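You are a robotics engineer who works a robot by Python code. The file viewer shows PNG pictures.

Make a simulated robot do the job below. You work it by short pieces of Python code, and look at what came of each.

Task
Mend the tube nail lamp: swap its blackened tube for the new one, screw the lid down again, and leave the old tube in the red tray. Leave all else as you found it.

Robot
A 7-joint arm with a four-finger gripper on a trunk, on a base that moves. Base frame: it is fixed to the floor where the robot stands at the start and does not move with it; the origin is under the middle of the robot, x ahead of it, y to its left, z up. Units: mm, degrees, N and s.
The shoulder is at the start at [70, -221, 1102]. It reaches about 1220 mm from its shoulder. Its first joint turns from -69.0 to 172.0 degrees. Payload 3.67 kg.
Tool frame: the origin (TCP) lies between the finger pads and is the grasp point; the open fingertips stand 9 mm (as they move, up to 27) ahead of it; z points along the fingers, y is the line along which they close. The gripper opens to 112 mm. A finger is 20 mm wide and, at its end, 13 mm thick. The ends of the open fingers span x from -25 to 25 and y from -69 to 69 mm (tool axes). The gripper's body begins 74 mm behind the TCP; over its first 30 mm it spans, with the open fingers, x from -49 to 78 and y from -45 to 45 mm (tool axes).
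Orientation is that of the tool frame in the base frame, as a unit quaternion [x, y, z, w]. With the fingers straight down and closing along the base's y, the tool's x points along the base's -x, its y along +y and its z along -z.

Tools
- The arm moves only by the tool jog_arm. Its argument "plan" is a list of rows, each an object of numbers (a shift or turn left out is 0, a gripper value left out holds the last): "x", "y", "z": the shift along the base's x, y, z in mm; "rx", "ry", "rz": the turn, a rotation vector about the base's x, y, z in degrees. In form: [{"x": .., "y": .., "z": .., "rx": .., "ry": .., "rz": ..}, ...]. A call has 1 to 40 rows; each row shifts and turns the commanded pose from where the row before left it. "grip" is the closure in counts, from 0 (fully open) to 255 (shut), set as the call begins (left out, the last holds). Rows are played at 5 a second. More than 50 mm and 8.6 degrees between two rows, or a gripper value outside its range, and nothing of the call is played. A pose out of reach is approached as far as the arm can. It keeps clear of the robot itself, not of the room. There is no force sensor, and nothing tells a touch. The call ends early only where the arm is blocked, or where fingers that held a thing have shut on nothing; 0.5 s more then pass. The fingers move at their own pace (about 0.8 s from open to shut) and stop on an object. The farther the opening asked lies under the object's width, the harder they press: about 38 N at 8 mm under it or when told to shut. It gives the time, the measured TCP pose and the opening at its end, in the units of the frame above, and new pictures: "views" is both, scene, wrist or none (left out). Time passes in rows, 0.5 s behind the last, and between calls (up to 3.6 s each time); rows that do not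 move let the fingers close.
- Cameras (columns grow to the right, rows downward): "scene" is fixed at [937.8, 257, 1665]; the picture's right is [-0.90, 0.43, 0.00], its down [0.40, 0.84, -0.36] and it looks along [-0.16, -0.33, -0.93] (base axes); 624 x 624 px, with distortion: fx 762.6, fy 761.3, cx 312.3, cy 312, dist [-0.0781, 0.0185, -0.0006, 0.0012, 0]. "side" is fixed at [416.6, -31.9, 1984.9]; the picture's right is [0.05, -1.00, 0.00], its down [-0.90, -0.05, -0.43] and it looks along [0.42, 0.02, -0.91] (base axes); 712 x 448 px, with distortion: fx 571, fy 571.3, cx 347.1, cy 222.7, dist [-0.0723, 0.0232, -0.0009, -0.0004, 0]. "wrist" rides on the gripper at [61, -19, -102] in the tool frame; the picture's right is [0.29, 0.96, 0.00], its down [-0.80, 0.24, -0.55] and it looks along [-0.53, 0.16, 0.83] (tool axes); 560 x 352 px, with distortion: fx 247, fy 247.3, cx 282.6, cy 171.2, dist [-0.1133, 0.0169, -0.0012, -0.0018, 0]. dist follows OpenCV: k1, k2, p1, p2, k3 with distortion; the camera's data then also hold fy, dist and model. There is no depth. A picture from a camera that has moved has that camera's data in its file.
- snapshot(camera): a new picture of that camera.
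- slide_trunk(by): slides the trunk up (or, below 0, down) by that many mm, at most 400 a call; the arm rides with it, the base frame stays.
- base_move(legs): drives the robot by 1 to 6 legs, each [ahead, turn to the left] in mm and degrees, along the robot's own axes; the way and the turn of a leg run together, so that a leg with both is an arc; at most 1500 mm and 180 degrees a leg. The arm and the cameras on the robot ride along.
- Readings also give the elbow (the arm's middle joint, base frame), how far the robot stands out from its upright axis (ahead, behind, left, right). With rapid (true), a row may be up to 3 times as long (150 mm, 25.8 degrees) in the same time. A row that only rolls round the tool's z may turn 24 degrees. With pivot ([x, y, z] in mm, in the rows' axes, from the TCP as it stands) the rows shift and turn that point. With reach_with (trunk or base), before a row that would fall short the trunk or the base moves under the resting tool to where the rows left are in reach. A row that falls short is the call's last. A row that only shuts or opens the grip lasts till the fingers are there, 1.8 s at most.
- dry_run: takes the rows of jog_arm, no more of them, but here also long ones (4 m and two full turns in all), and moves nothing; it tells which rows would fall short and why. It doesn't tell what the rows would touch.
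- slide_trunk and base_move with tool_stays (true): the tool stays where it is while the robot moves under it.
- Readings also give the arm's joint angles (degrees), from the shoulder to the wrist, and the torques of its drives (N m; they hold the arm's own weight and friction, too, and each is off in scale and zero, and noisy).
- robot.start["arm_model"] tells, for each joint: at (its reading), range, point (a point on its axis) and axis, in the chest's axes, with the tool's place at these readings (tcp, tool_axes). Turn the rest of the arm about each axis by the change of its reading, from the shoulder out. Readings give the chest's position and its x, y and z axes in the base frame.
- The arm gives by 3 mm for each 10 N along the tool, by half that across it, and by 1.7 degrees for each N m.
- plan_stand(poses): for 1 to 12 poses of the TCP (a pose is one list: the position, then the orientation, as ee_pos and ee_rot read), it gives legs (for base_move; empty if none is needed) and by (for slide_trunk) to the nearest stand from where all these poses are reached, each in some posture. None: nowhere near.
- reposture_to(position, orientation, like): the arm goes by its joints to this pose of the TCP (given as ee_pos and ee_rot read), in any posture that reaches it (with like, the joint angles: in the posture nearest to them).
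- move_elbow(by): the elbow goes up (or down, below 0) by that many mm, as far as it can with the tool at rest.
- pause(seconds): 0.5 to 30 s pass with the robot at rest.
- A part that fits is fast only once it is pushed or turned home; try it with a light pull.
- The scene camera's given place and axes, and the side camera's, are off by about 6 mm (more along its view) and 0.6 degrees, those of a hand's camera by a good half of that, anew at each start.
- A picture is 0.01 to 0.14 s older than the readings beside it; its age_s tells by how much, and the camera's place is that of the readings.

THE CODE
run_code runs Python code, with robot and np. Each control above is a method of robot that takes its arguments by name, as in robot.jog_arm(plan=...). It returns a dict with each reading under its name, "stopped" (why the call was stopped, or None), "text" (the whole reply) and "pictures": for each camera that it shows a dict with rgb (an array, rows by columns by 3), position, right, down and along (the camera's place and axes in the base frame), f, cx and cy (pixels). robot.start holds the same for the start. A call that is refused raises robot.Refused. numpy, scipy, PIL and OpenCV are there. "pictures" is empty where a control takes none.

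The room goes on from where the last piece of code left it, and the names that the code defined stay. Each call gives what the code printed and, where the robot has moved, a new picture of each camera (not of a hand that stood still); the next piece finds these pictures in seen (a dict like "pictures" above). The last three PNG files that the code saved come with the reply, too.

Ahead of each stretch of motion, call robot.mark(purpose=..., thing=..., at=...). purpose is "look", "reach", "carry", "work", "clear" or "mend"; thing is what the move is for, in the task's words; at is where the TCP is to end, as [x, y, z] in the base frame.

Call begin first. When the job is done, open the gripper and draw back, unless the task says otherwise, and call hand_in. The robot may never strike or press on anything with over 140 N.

Request:
begin()

```text
The code runs in /workdir/runs/start0.
time: 0.0
ee_pos: [634.6, -52.0, 1122.7]
ee_rot: [0.001, 1.0, 0.0, 0.0]
gripper_width: 112.3
joint angles: [162.1, 3.6, 22.8, 109.7, -12.2, -55.6, 27.8]
joint torques: [28.4, 2.03, 2.89, -15.72, 0.51, -0.57, -0.22]
elbow: [262.4, -239.8, 1586.2]
trunk travel left (down, up): [-550.0, 290.0]
robot x, y, heading: [-0.3, 0.1, -0.0]
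stands out: [701.0, 280.0, 300.0, 318.0]
chest position: [0.6, -0.7, 1101.0]
chest axes: [[1.0, 0.0, -0.0001], [0.0, 1.0, 0.0002], [0.0001, -0.0002, 1.0]]
at 0 s; pictures: scene, wrist, side
```

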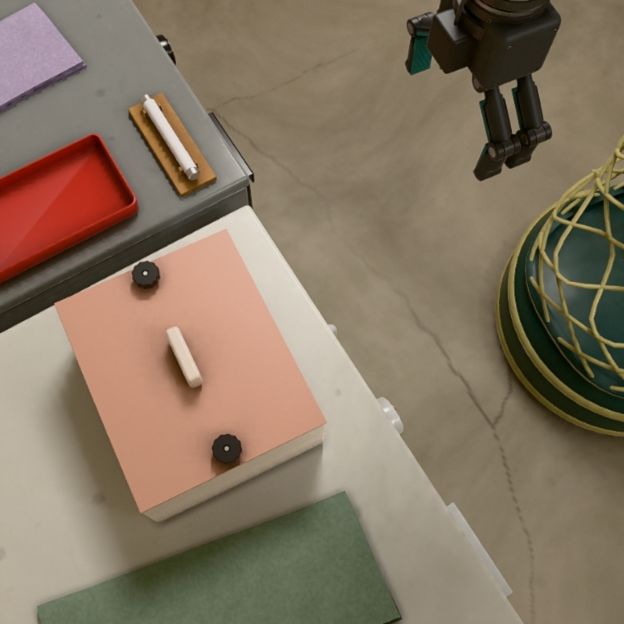

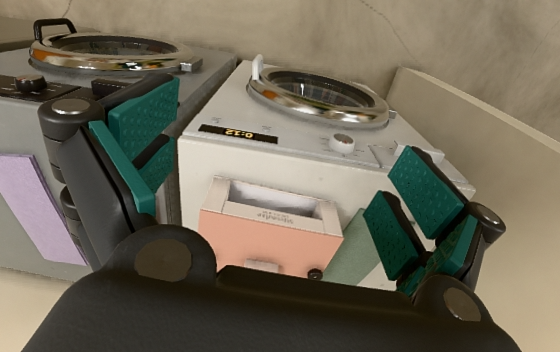

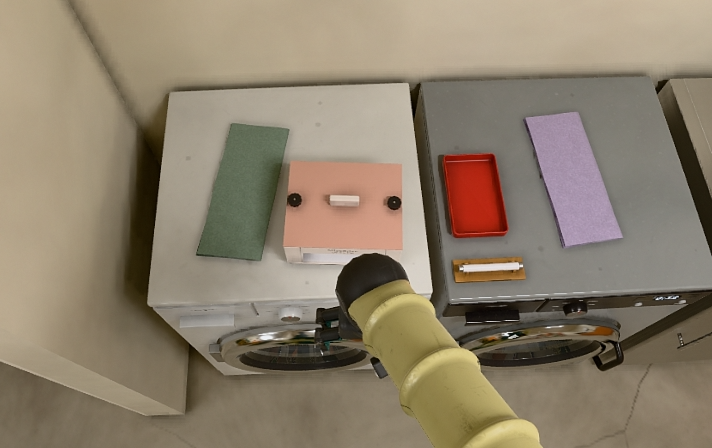

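```python
import cv2, json
from PIL import Image
from scipy.spatial.transform import Rotation as R
S=robot.start
print(S.keys())
print(S['text'])
for k,v in S['pictures'].items():
    print(k,{a:(b if a!='rgb' else b.shape) for a,b in v.items()})
print(S['arm_model'])
def crop(p,box,scale,name):
    rgb=p['rgb'] if isinstance(p,dict) else p
    x0,y0,x1,y1=box
    im=cv2.resize(np.ascontiguousarray(rgb[y0:y1,x0:x1]),None,fx=scale,fy=scale,interpolation=cv2.INTER_CUBIC)
    Image.fromarray(im).save(name)
P0=S['pictures']
crop(P0['scene'],(30,200,360,540),3,'a.png')
crop(P0['side'],(270,130,550,310),4,'b.png')
crop(P0['wrist'],(180,150,380,300),5,'c.png')
```

```text
dict_keys(['stopped', 'text', 'time', 'ee_pos', 'ee_rot', 'gripper_width', 'joint angles', 'joint torques', 'elbow', 'trunk travel left (down, up)', 'robot x, y, heading', 'stands out', 'chest position', 'chest axes', 'pictures', 'arm_model'])
time: 0.0
ee_pos: [634.6, -52.0, 1122.7]
ee_rot: [0.001, 1.0, 0.0, 0.0]
gripper_width: 112.3
joint angles: [162.1, 3.6, 22.8, 109.7, -12.2, -55.6, 27.8]
joint torques: [28.4, 2.03, 2.89, -15.72, 0.51, -0.57, -0.22]
elbow: [262.4, -239.8, 1586.2]
trunk travel left (down, up): [-550.0, 290.0]
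robot x, y, heading: [-0.3, 0.1, -0.0]
stands out: [701.0, 280.0, 300.0, 318.0]
chest position: [0.6, -0.7, 1101.0]
chest axes: [[1.0, 0.0, -0.0001], [0.0, 1.0, 0.0002], [0.0001, -0.0002, 1.0]]
scene {'position': array([ 937.8,  257. , 1665. ]), 'right': array([-0.9021,  0.4314,  0.    ]), 'down': array([ 0.4022,  0.8409, -0.3621]), 'along': array([-0.1562, -0.3267, -0.9321]), 'f': 762.6, 'cx': 312.3, 'cy': 312.0, 'fy': 761.3, 'dist': array([-0.0781,  0.0185, -0.0006,  0.0012,  0.    ]), 'model': 'radial', 'age_s': 0.089, 'rgb': (624, 624, 3)}
wrist {'position': array([ 573. ,  -71.4, 1225.7]), 'right': array([-2.888e-01,  9.573e-01,  5.000e-04]), 'down': array([0.7975, 0.2403, 0.5535]), 'along': array([ 0.5297,  0.1603, -0.8328]), 'f': 247.0, 'cx': 282.6, 'cy': 171.2, 'fy': 247.3, 'dist': array([-0.1133,  0.0169, -0.0012, -0.0018,  0.    ]), 'model': 'radial', 'age_s': 0.085, 'rgb': (352, 560, 3)}
side {'position': array([ 416.6,  -31.9, 1984.9]), 'right': array([ 0.0508, -0.9987,  0.    ]), 'down': array([-0.9039, -0.046 , -0.4252]), 'along': array([ 0.4247,  0.0216, -0.9051]), 'f': 571.0, 'cx': 347.1, 'cy': 222.7, 'fy': 571.3, 'dist': array([-0.0723,  0.0232, -0.0009, -0.0004,  0.    ]), 'model': 'radial', 'age_s': 0.066, 'rgb': (448, 712, 3)}
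{'at': [162.09, 3.61, 22.83, 109.71, -12.22, -55.56, 27.85], 'range': [[-66.0, 170.0], [-23.0, 147.0], [-147.0, 147.0], [2.0, 144.0], [-164.0, 164.0], [-115.0, 115.0], [-172.0, 172.0]], 'point': [[69.8, -135.9, 0.1], [69.8, -221.2, 0.1], [117.7, -231.0, 148.3], [261.7, -239.7, 484.5], [395.2, -177.8, 427.2], [633.2, -52.0, 242.7], [633.2, -52.0, 187.7]], 'axis': [[0.0, -1.0, 0.0002], [0.9516, -0.0001, -0.3073], [0.3067, -0.0627, 0.9497], [-0.3514, 0.9199, 0.1742], [0.7293, 0.3856, -0.5652], [0.4676, -0.8839, 0.0004], [0.0005, -0.0001, -1.0]], 'slides': [False, False, False, False, False, False, False], 'tcp': [633.3, -52.0, 21.2], 'tool_axes': [[-1.0, -0.0006, -0.0005], [-0.0006, 1.0, -0.0001], [0.0005, -0.0001, -1.0]]}
at 0 s; pictures: a.png, b.png, c.png
```

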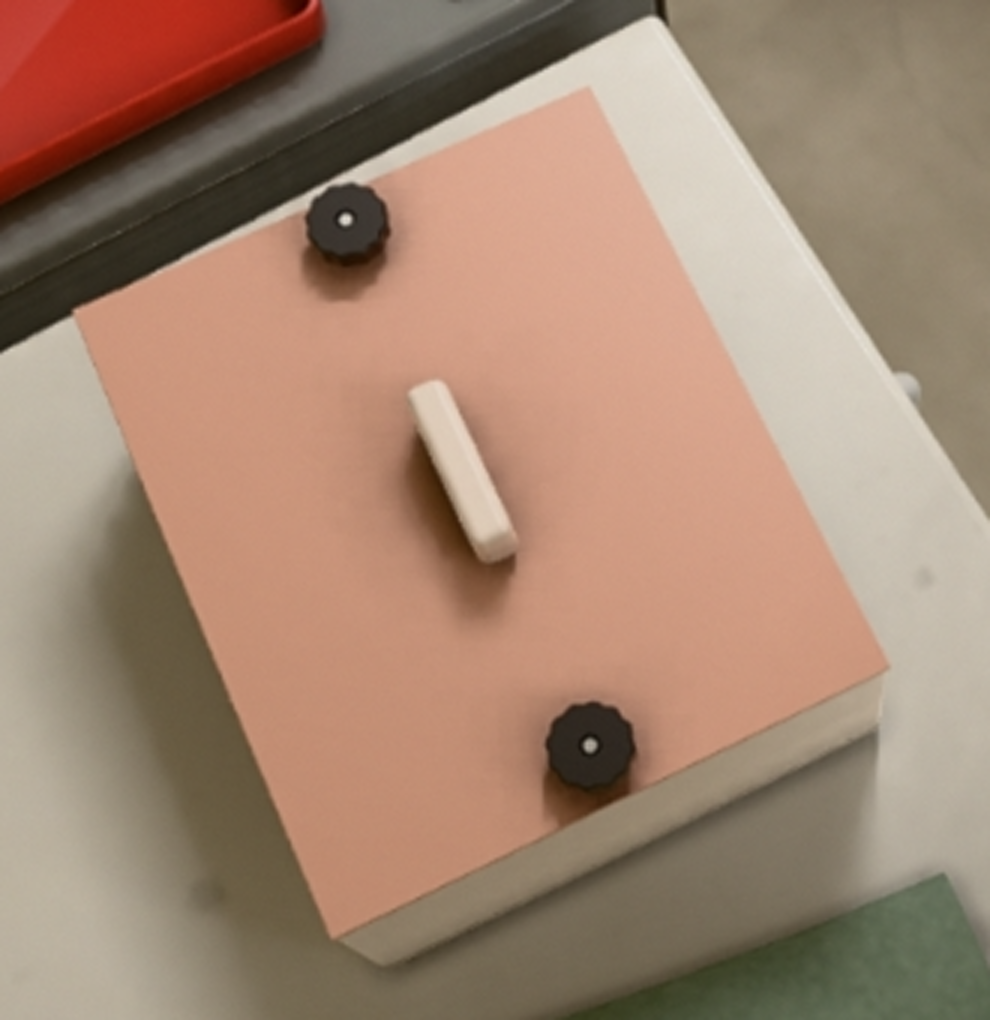

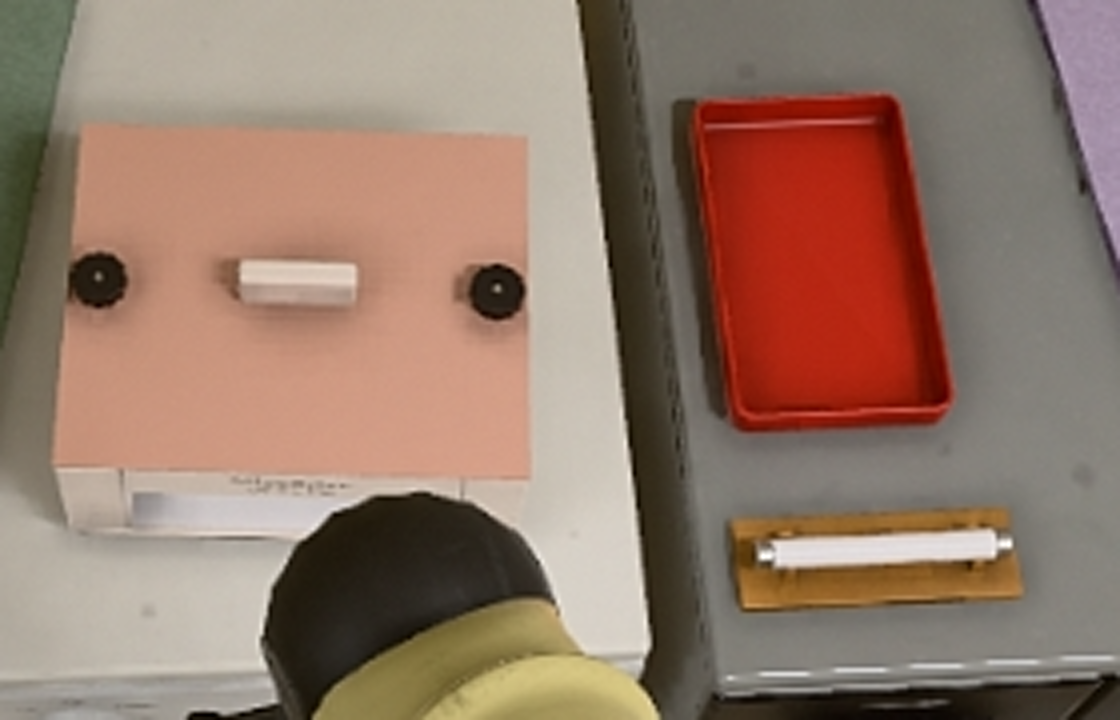

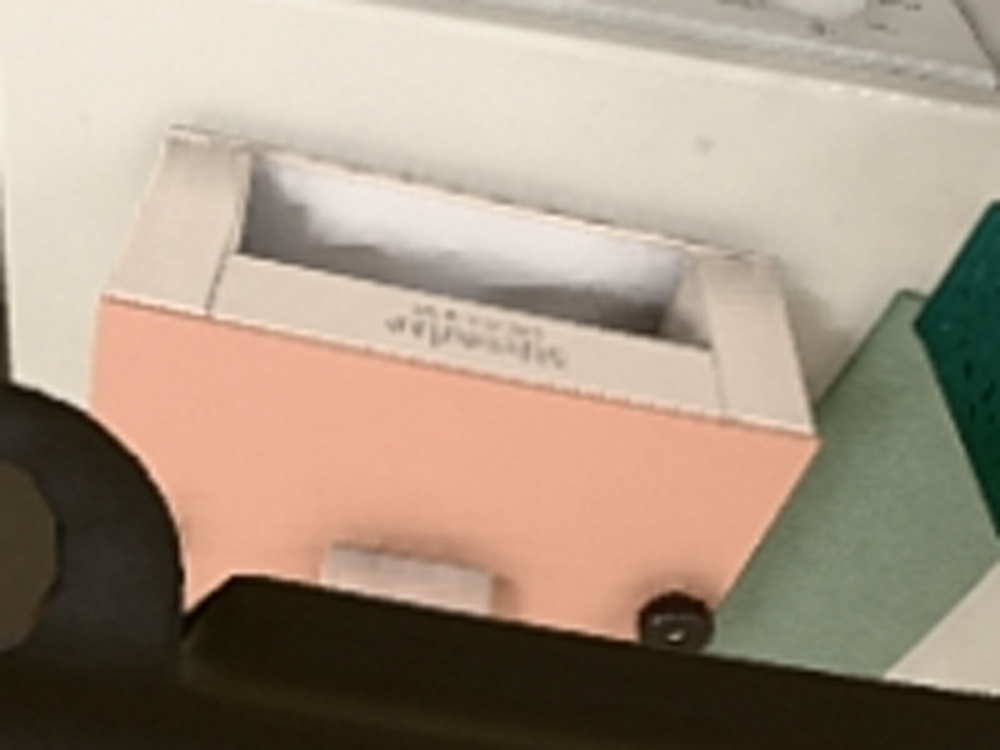

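```python
def KD(p):
    return np.array([[p['f'],0,p['cx']],[0,p.get('fy',p['f']),p['cy']],[0,0,1]]),np.array(p['dist'],float)
def Rm(p): return np.array([p['right'],p['down'],p['along']],float)
def ray(p,u,v):
    K,D=KD(p)
    q=cv2.undistortPointsIter(np.array([[[u,v]]],float),K,D,None,None,(cv2.TERM_CRITERIA_COUNT|cv2.TERM_CRITERIA_EPS,100,1e-9))[0,0]
    d=Rm(p).T@np.array([q[0],q[1],1]); return np.array(p['position'],float),d/np.linalg.norm(d)
def proj(p,X):
    K,D=KD(p); X=np.atleast_2d(np.array(X,float))
    c=(X-p['position'])@Rm(p).T
    return cv2.projectPoints(c,np.zeros(3),np.zeros(3),K,D)[0].reshape(-1,2)
def onz(p,u,v,z):
    o,d=ray(p,u,v); return o+d*(z-o[2])/d[2]
def tri(obs):
    A=np.zeros((3,3));b=np.zeros(3);rs=[]
    for p,u,v in obs:
        o,d=ray(p,u,v);M=np.eye(3)-np.outer(d,d);A+=M;b+=M@o;rs.append((o,M))
    X=np.linalg.solve(A,b)
    return X.round(1),[round(float(np.linalg.norm(M@(X-o))),1) for o,M in rs]
def uc(box,s,u,v): return (box[0]+(u+.5)/s-.5, box[1]+(v+.5)/s-.5)
A=lambda u,v:(P0['scene'],)+uc((30,200),3,u,v)
B=lambda u,v:(P0['side'],)+uc((270,130),4,u,v)
C=lambda u,v:(P0['wrist'],)+uc((180,150),5,u,v)
np.set_printoptions(suppress=True,precision=2,linewidth=150)
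print('screwR',tri([A(346,219),B(497,288)]))
print('screwL',tri([A(590,745),B(99,276)]),tri([A(590,745),B(99,276),C(676,636)]))
print('FR',tri([A(591,87),B(531,478)]),tri([A(591,87),B(531,478),C(102,298)]))
print('FL',tri([A(889,666),B(53,466)]),tri([A(889,666),B(53,466),C(820,440)]))
print('BR',tri([A(73,311),B(528,137)]))
print('BL',tri([A(333,938),B(82,124)]))
print('bottomFL',tri([A(879,725),B(70,535)]),tri([A(879,725),B(70,535),C(778,258)]))
crop(P0['scene'],(110,70,250,220),7,'a.png')
crop(P0['side'],(440,240,540,300),10,'b.png')
crop(P0['scene'],(380,0,580,200),5,'c.png')
```

```text
screwR (array([ 953. , -101.5,  956.9]), [2.7, 2.7])
screwL (array([949. , 100. , 957.6]), [2.9, 2.9]) (array([947.5, 101.4, 962.6]), [4.1, 2.7, 2.5])
FR (array([ 856.3, -120.9,  940. ]), [2.2, 2.2]) (array([ 856.3, -119.8,  943.2]), [2.1, 2.7, 1.1])
FL (array([851.5, 114.7, 939.7]), [3.8, 3.8]) (array([850.1, 116.4, 946.2]), [5.6, 3.4, 3.3])
BR (array([1051.1, -117.2,  943.2]), [2.5, 2.5])
BL (array([1045. ,  118.8,  946.4]), [2.9, 2.9])
bottomFL (array([852.5, 114.5, 843.6]), [5.0, 5.0]) (array([850.6, 116.9, 851.8]), [7.6, 3.9, 4.9])
at 0 s; pictures: a.png, b.png, c.png
```

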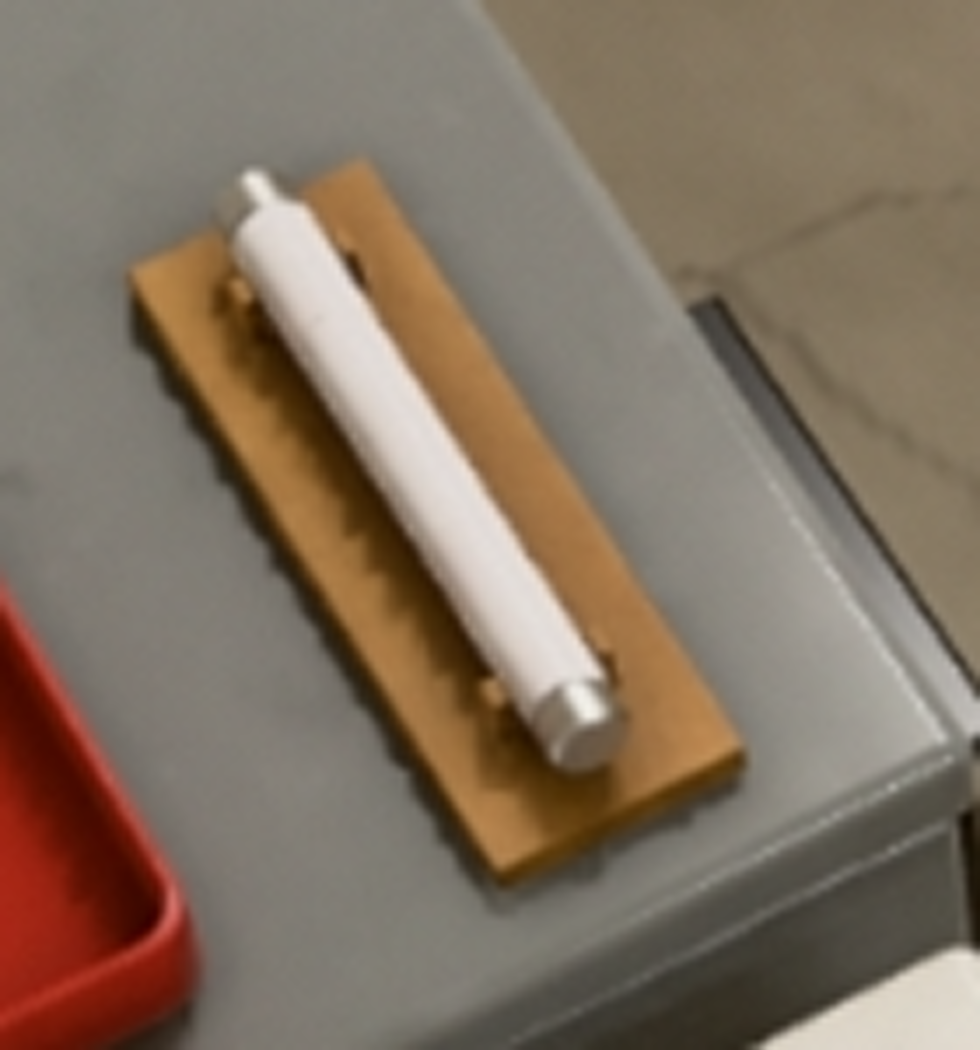

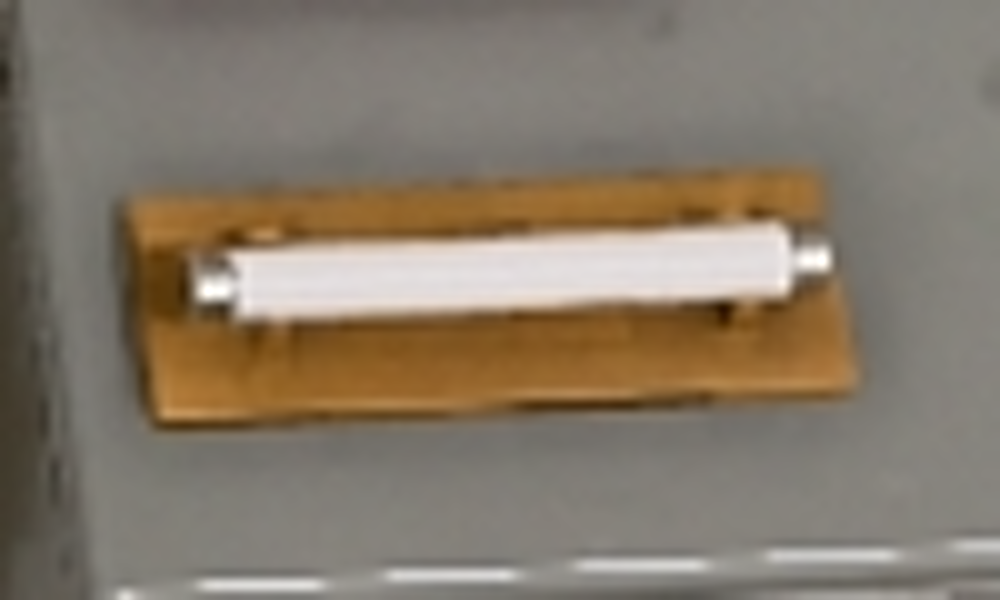

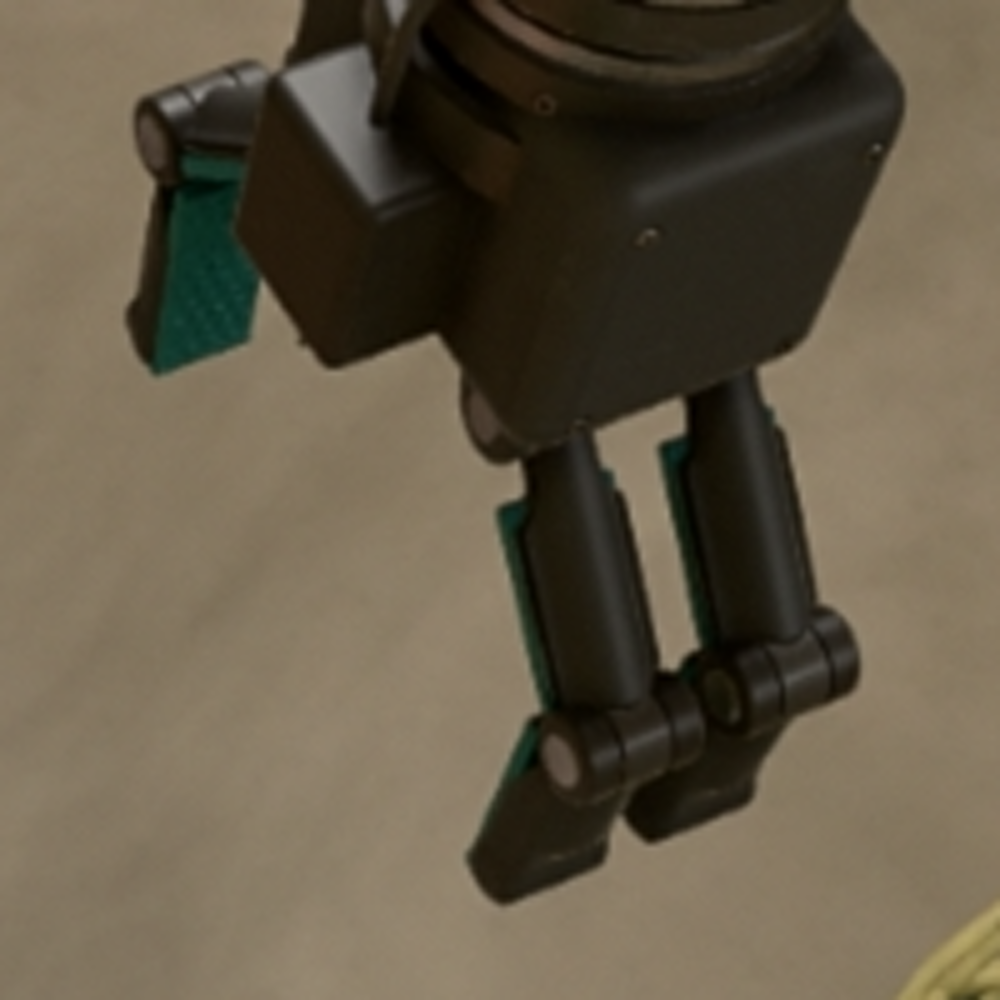

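```python
A2=lambda u,v:(P0['scene'],)+uc((110,70),7,u,v)
B2=lambda u,v:(P0['side'],)+uc((440,240),10,u,v)
print('board',tri([A2(130,272),B2(820,170)]),tri([A2(362,157),B2(860,385)]),tri([A2(745,750),B2(157,418)]),tri([A2(500,872),B2(130,205)]))
print('tube ends',tri([A2(588,742),B2(195,287)]),tri([A2(245,195),B2(830,258)]))
sd=P0['side']
for n,uv in dict(wFL=(148,303),wFR=(432,291),wBR=(409,83),wBL=(169,92),g1=(230,123),g2=(289,128),g3=(261,260),g4=(196,254),dFL=(449,300),dBL=(421,82),dBR=(650,76),p1=(526,117),p2=(578,112),p3=(622,238),p4=(564,246)).items():
    print(n,onz(sd,*uv,850))
print('tray FL',tri([(P0['scene'],136,205),B(735,420)]),'FR',tri([(P0['scene'],98,135),B(950,408)]))
for uv in [(697,101),(897,96),(735,420),(950,408)]: print(onz(*B(*uv),875))
crop(P0['wrist'],(0,0,560,352),2.5,'a.png')
crop(P0['side'],(130,60,712,400),2.5,'b.png')
```

```text
board (array([ 892.2, -387.5,  845.4]), [3.0, 3.0]) (array([ 843.5, -392.8,  845. ]), [3.4, 3.4]) (array([ 828.7, -242.1,  845.3]), [3.2, 3.2]) (array([ 877.1, -237.8,  845.3]), [3.5, 3.5])
tube ends (array([ 854.4, -248.9,  856.4]), [3.2, 3.2]) (array([ 867.5, -384.8,  857.1]), [3.4, 3.4])
wFL [743.81 399.16 850.  ]
wFR [ 801.03 -189.61  850.  ]
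wBR [1341.15 -139.5   850.  ]
wBL [1284.97  455.79  850.  ]
g1 [1199.08  289.76  850.  ]
g2 [1191.37  146.38  850.  ]
g3 [851.95 174.25 850.  ]
g4 [858.26 316.03 850.  ]
dFL [ 783.12 -224.74  850.  ]
dBL [1345.98 -169.49  850.  ]
dBR [1402.96 -759.7   850.  ]
p1 [1254.23 -424.55  850.  ]
p2 [1277.13 -555.42  850.  ]
p3 [ 942.42 -612.03  850.  ]
p4 [ 916.99 -479.39  850.  ]
tray FL (array([ 932.2, -239.5,  857.6]), [4.3, 4.3]) FR (array([ 941.9, -354.8,  861.2]), [2.1, 2.1])
[1119.23 -217.27  875.  ]
[1128.88 -332.37  875.  ]
[ 920.82 -233.19  875.  ]
[ 933.63 -349.24  875.  ]
at 0 s; pictures: a.png, b.png
```

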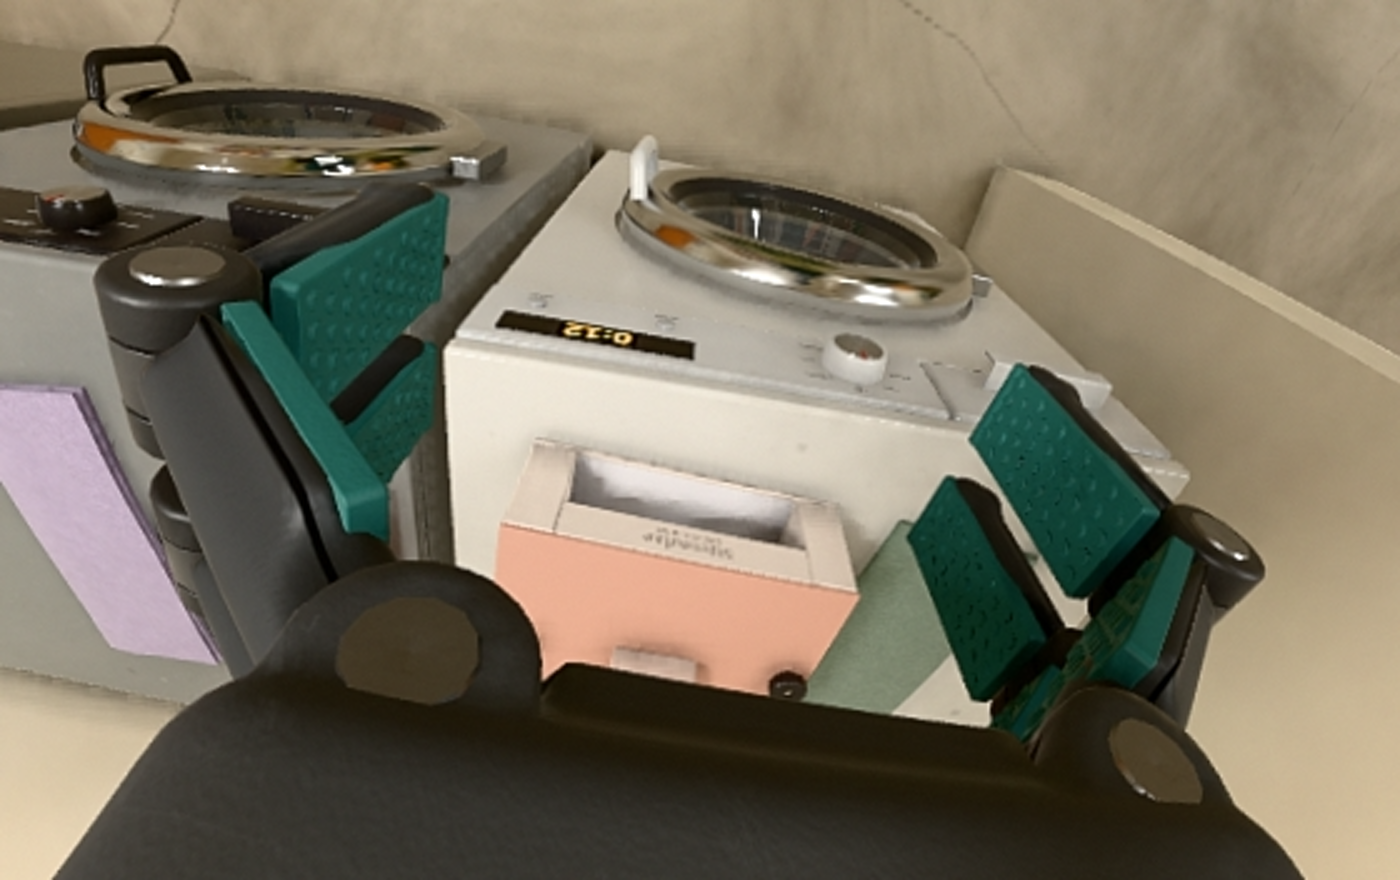

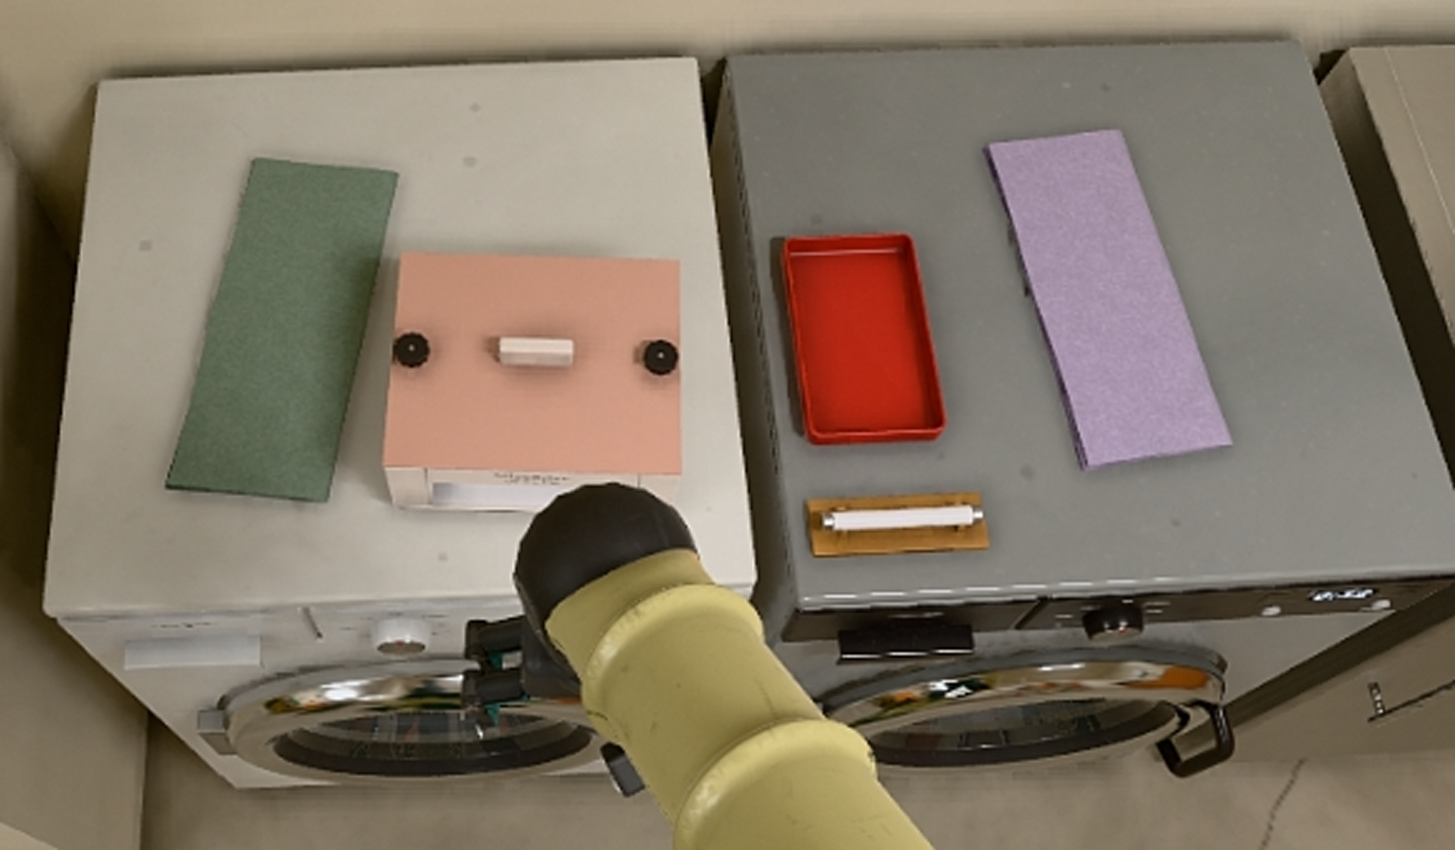

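```python
Q0=R.from_quat([0,1,0,0])
def ori(yaw): return R.from_euler('z',yaw,degrees=True)*Q0
poses=[[1190,-5,880]+list(ori(90).as_quat()),[1190,-5,1040]+list(ori(90).as_quat()),[950,100,970]+list(ori(0).as_quat()),[860,-317,870]+list(ori(95).as_quat()),[1030,-290,870]+list(ori(5).as_quat())]
print(robot.plan_stand(poses=poses))
for uv in [(185,415),(188,345),(150,415),(225,375),(300,372),(380,378)]: print(uv,onz(sd,*uv,0),onz(sd,*uv,450))
```

```text
{'stopped': None, 'text': 'legs: [[375.0, 0.0]]\nby: 0.0', 'legs': [[375.0, 0.0]], 'by': 0.0, 'pictures': {}}
(185, 415) [608.19 522.42   0.  ] [564.75 396.75 450.  ]
(188, 345) [844.81 550.19   0.  ] [747.73 418.22 450.  ]
(150, 415) [600.53 641.05   0.  ] [558.83 488.49 450.  ]
(225, 375) [748.75 405.36   0.  ] [673.45 306.23 450.  ]
(300, 372) [773.48 148.33   0.  ] [692.57 107.47 450.  ]
(380, 378) [ 767.12 -126.94    0.  ] [ 687.65 -105.4   450.  ]
at 0 s; pictures: scene, wrist, side
```

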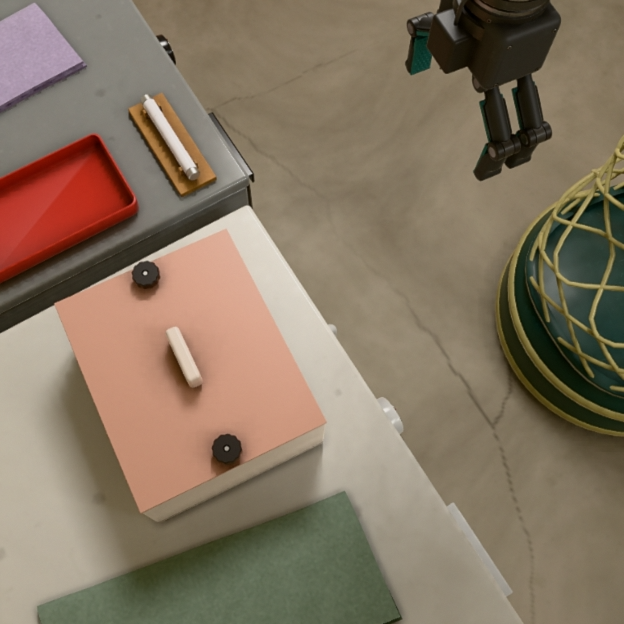

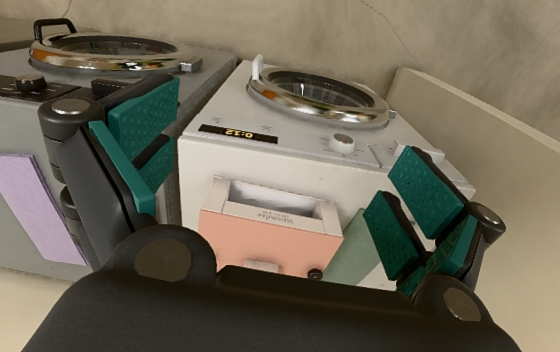

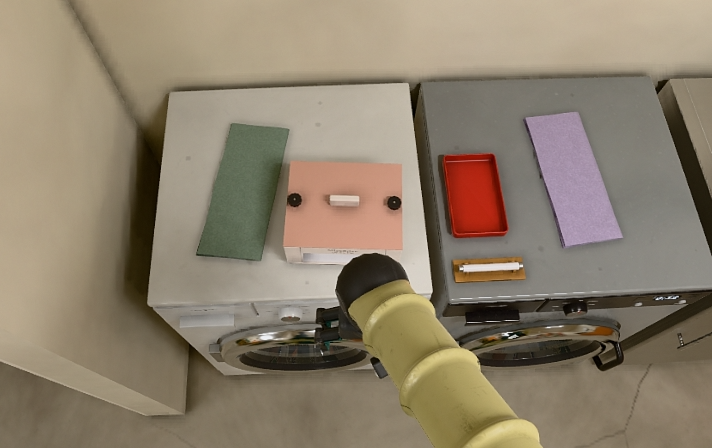

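```python
LOG=[]
def avgsnap(cam,n=4):
    ps=[robot.snapshot(camera=cam)['pictures'][cam] for i in range(n)]
    p=dict(ps[-1]); p['rgb']=np.mean([q['rgb'].astype(float) for q in ps],0).round().astype(np.uint8); return p
V={}
def keep(name,n=3):
    V[name]={c:avgsnap(c,n) for c in ('scene','wrist','side')}; V[name]['st']={k:v for k,v in ST.items() if k!='pictures'}; return V[name]
ST=S
keep('v0')
def show(r):
    global ST
    ST=r
    print('stopped',r['stopped'],'t',r['time'],'pos',r['ee_pos'],'rotvec',(R.from_quat(r['ee_rot'])*Q0.inv()).as_euler('xyz',degrees=True),'w',r['gripper_width'])
    print('  q',r['joint angles'],'tau',r['joint torques'])
    LOG.append({k:v for k,v in r.items() if k!='pictures'})
    return r
robot.mark(purpose='reach',thing="lid screws of the nail lamp",at=[915,-52,1122])
r=show(robot.base_move(legs=[[280,0]]))
print(r['text'])
keep('v1')
crop(V['v1']['wrist'],(0,0,560,352),2.5,'a.png')
```

```text
stopped None t 2.0 pos [911.6, -48.3, 1124.7] rotvec [-0.   -0.11  0.34] w 112.3
  q [162.1, 3.6, 22.8, 109.7, -12.2, -55.6, 27.8] tau [26.6, -0.06, 1.97, -14.43, 0.27, -0.56, -0.21]
time: 2.0
ee_pos: [911.6, -48.3, 1124.7]
ee_rot: [-0.003, 1.0, 0.0, 0.001]
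gripper_width: 112.3
joint angles: [162.1, 3.6, 22.8, 109.7, -12.2, -55.6, 27.8]
joint torques: [26.6, -0.06, 1.97, -14.43, 0.27, -0.56, -0.21]
elbow: [542.6, -235.6, 1584.3]
trunk travel left (down, up): [-550.0, 290.0]
robot x, y, heading: [277.8, -1.5, 0.2]
stands out: [700.0, 280.0, 300.0, 318.0]
chest position: [277.6, -0.2, 1102.8]
chest axes: [[1.0, 0.0045, 0.0007], [-0.0045, 1.0, 0.0002], [-0.0007, -0.0002, 1.0]]
at 2 s; pictures: scene, wrist, side, a.png
```

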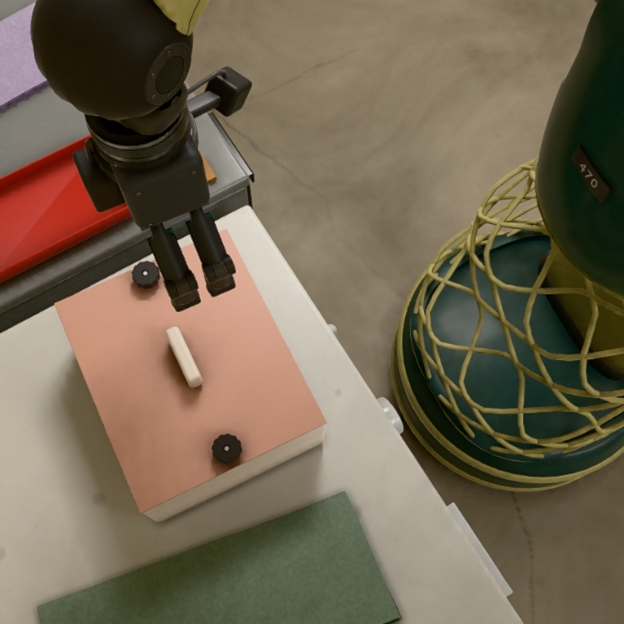

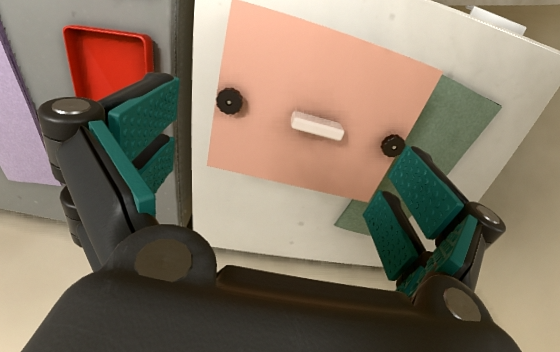

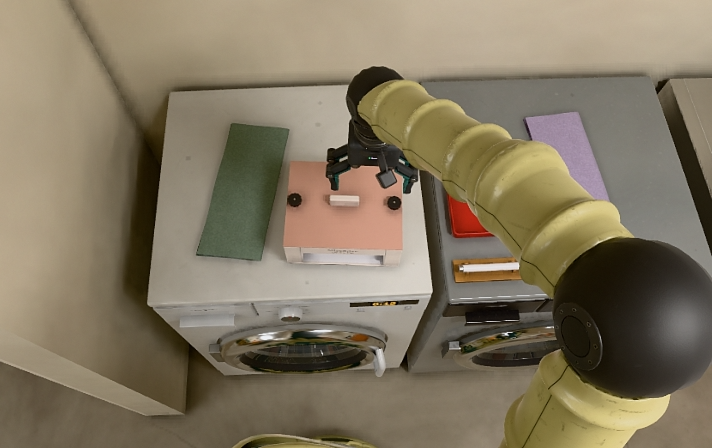

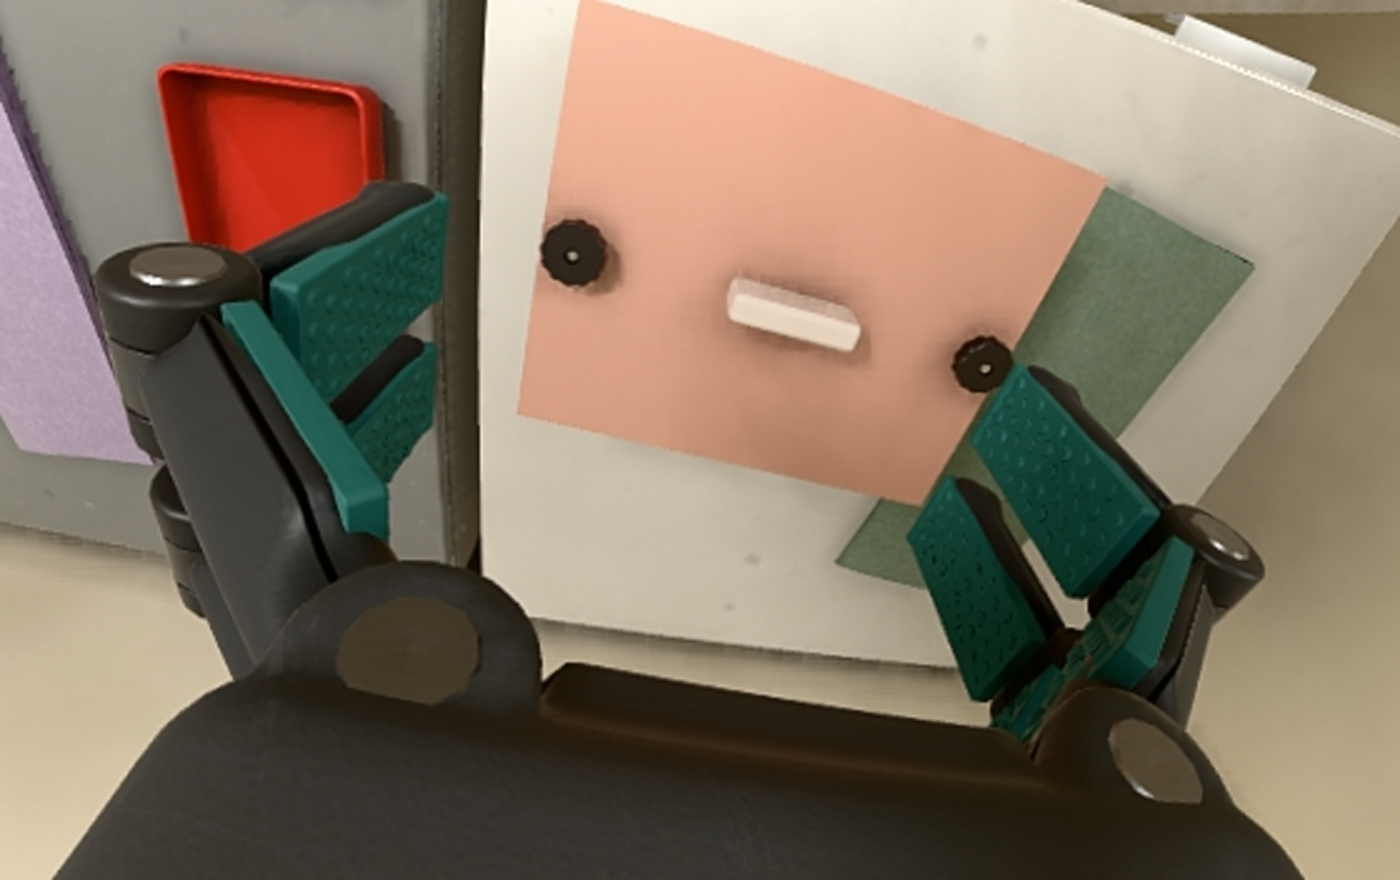

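```python
def gcrop(p,box,scale,name,step=10,pts=None,gamma=1.0,lines=None):
    rgb=p['rgb'] if isinstance(p,dict) else p
    x0,y0,x1,y1=box
    im=cv2.resize(np.ascontiguousarray(rgb[y0:y1,x0:x1]),None,fx=scale,fy=scale,interpolation=cv2.INTER_CUBIC)
    if gamma!=1: im=(255*(im/255.)**gamma).astype(np.uint8)
    f=lambda u,v:(int(round((u-x0+.5)*scale-.5)),int(round((v-y0+.5)*scale-.5)))
    if pts is not None:
        for u,v in pts: cv2.drawMarker(im,f(u,v),(0,80,255),cv2.MARKER_CROSS,11,1)
    if lines is not None:
        for L in lines:
            cv2.polylines(im,[np.array([f(u,v) for u,v in L],np.int32)],False,(0,120,255),1,cv2.LINE_AA)
    if name: Image.fromarray(im).save(name)
    return im
gcrop(V['v1']['wrist'],(150,60,350,200),6,'a.png')
gcrop(V['v1']['wrist'],(320,60,520,290),5,'b.png')
gcrop(V['v1']['side'],(270,130,430,280),7,'c.png')
```

```text
at 2 s; pictures: a.png, b.png, c.png
```

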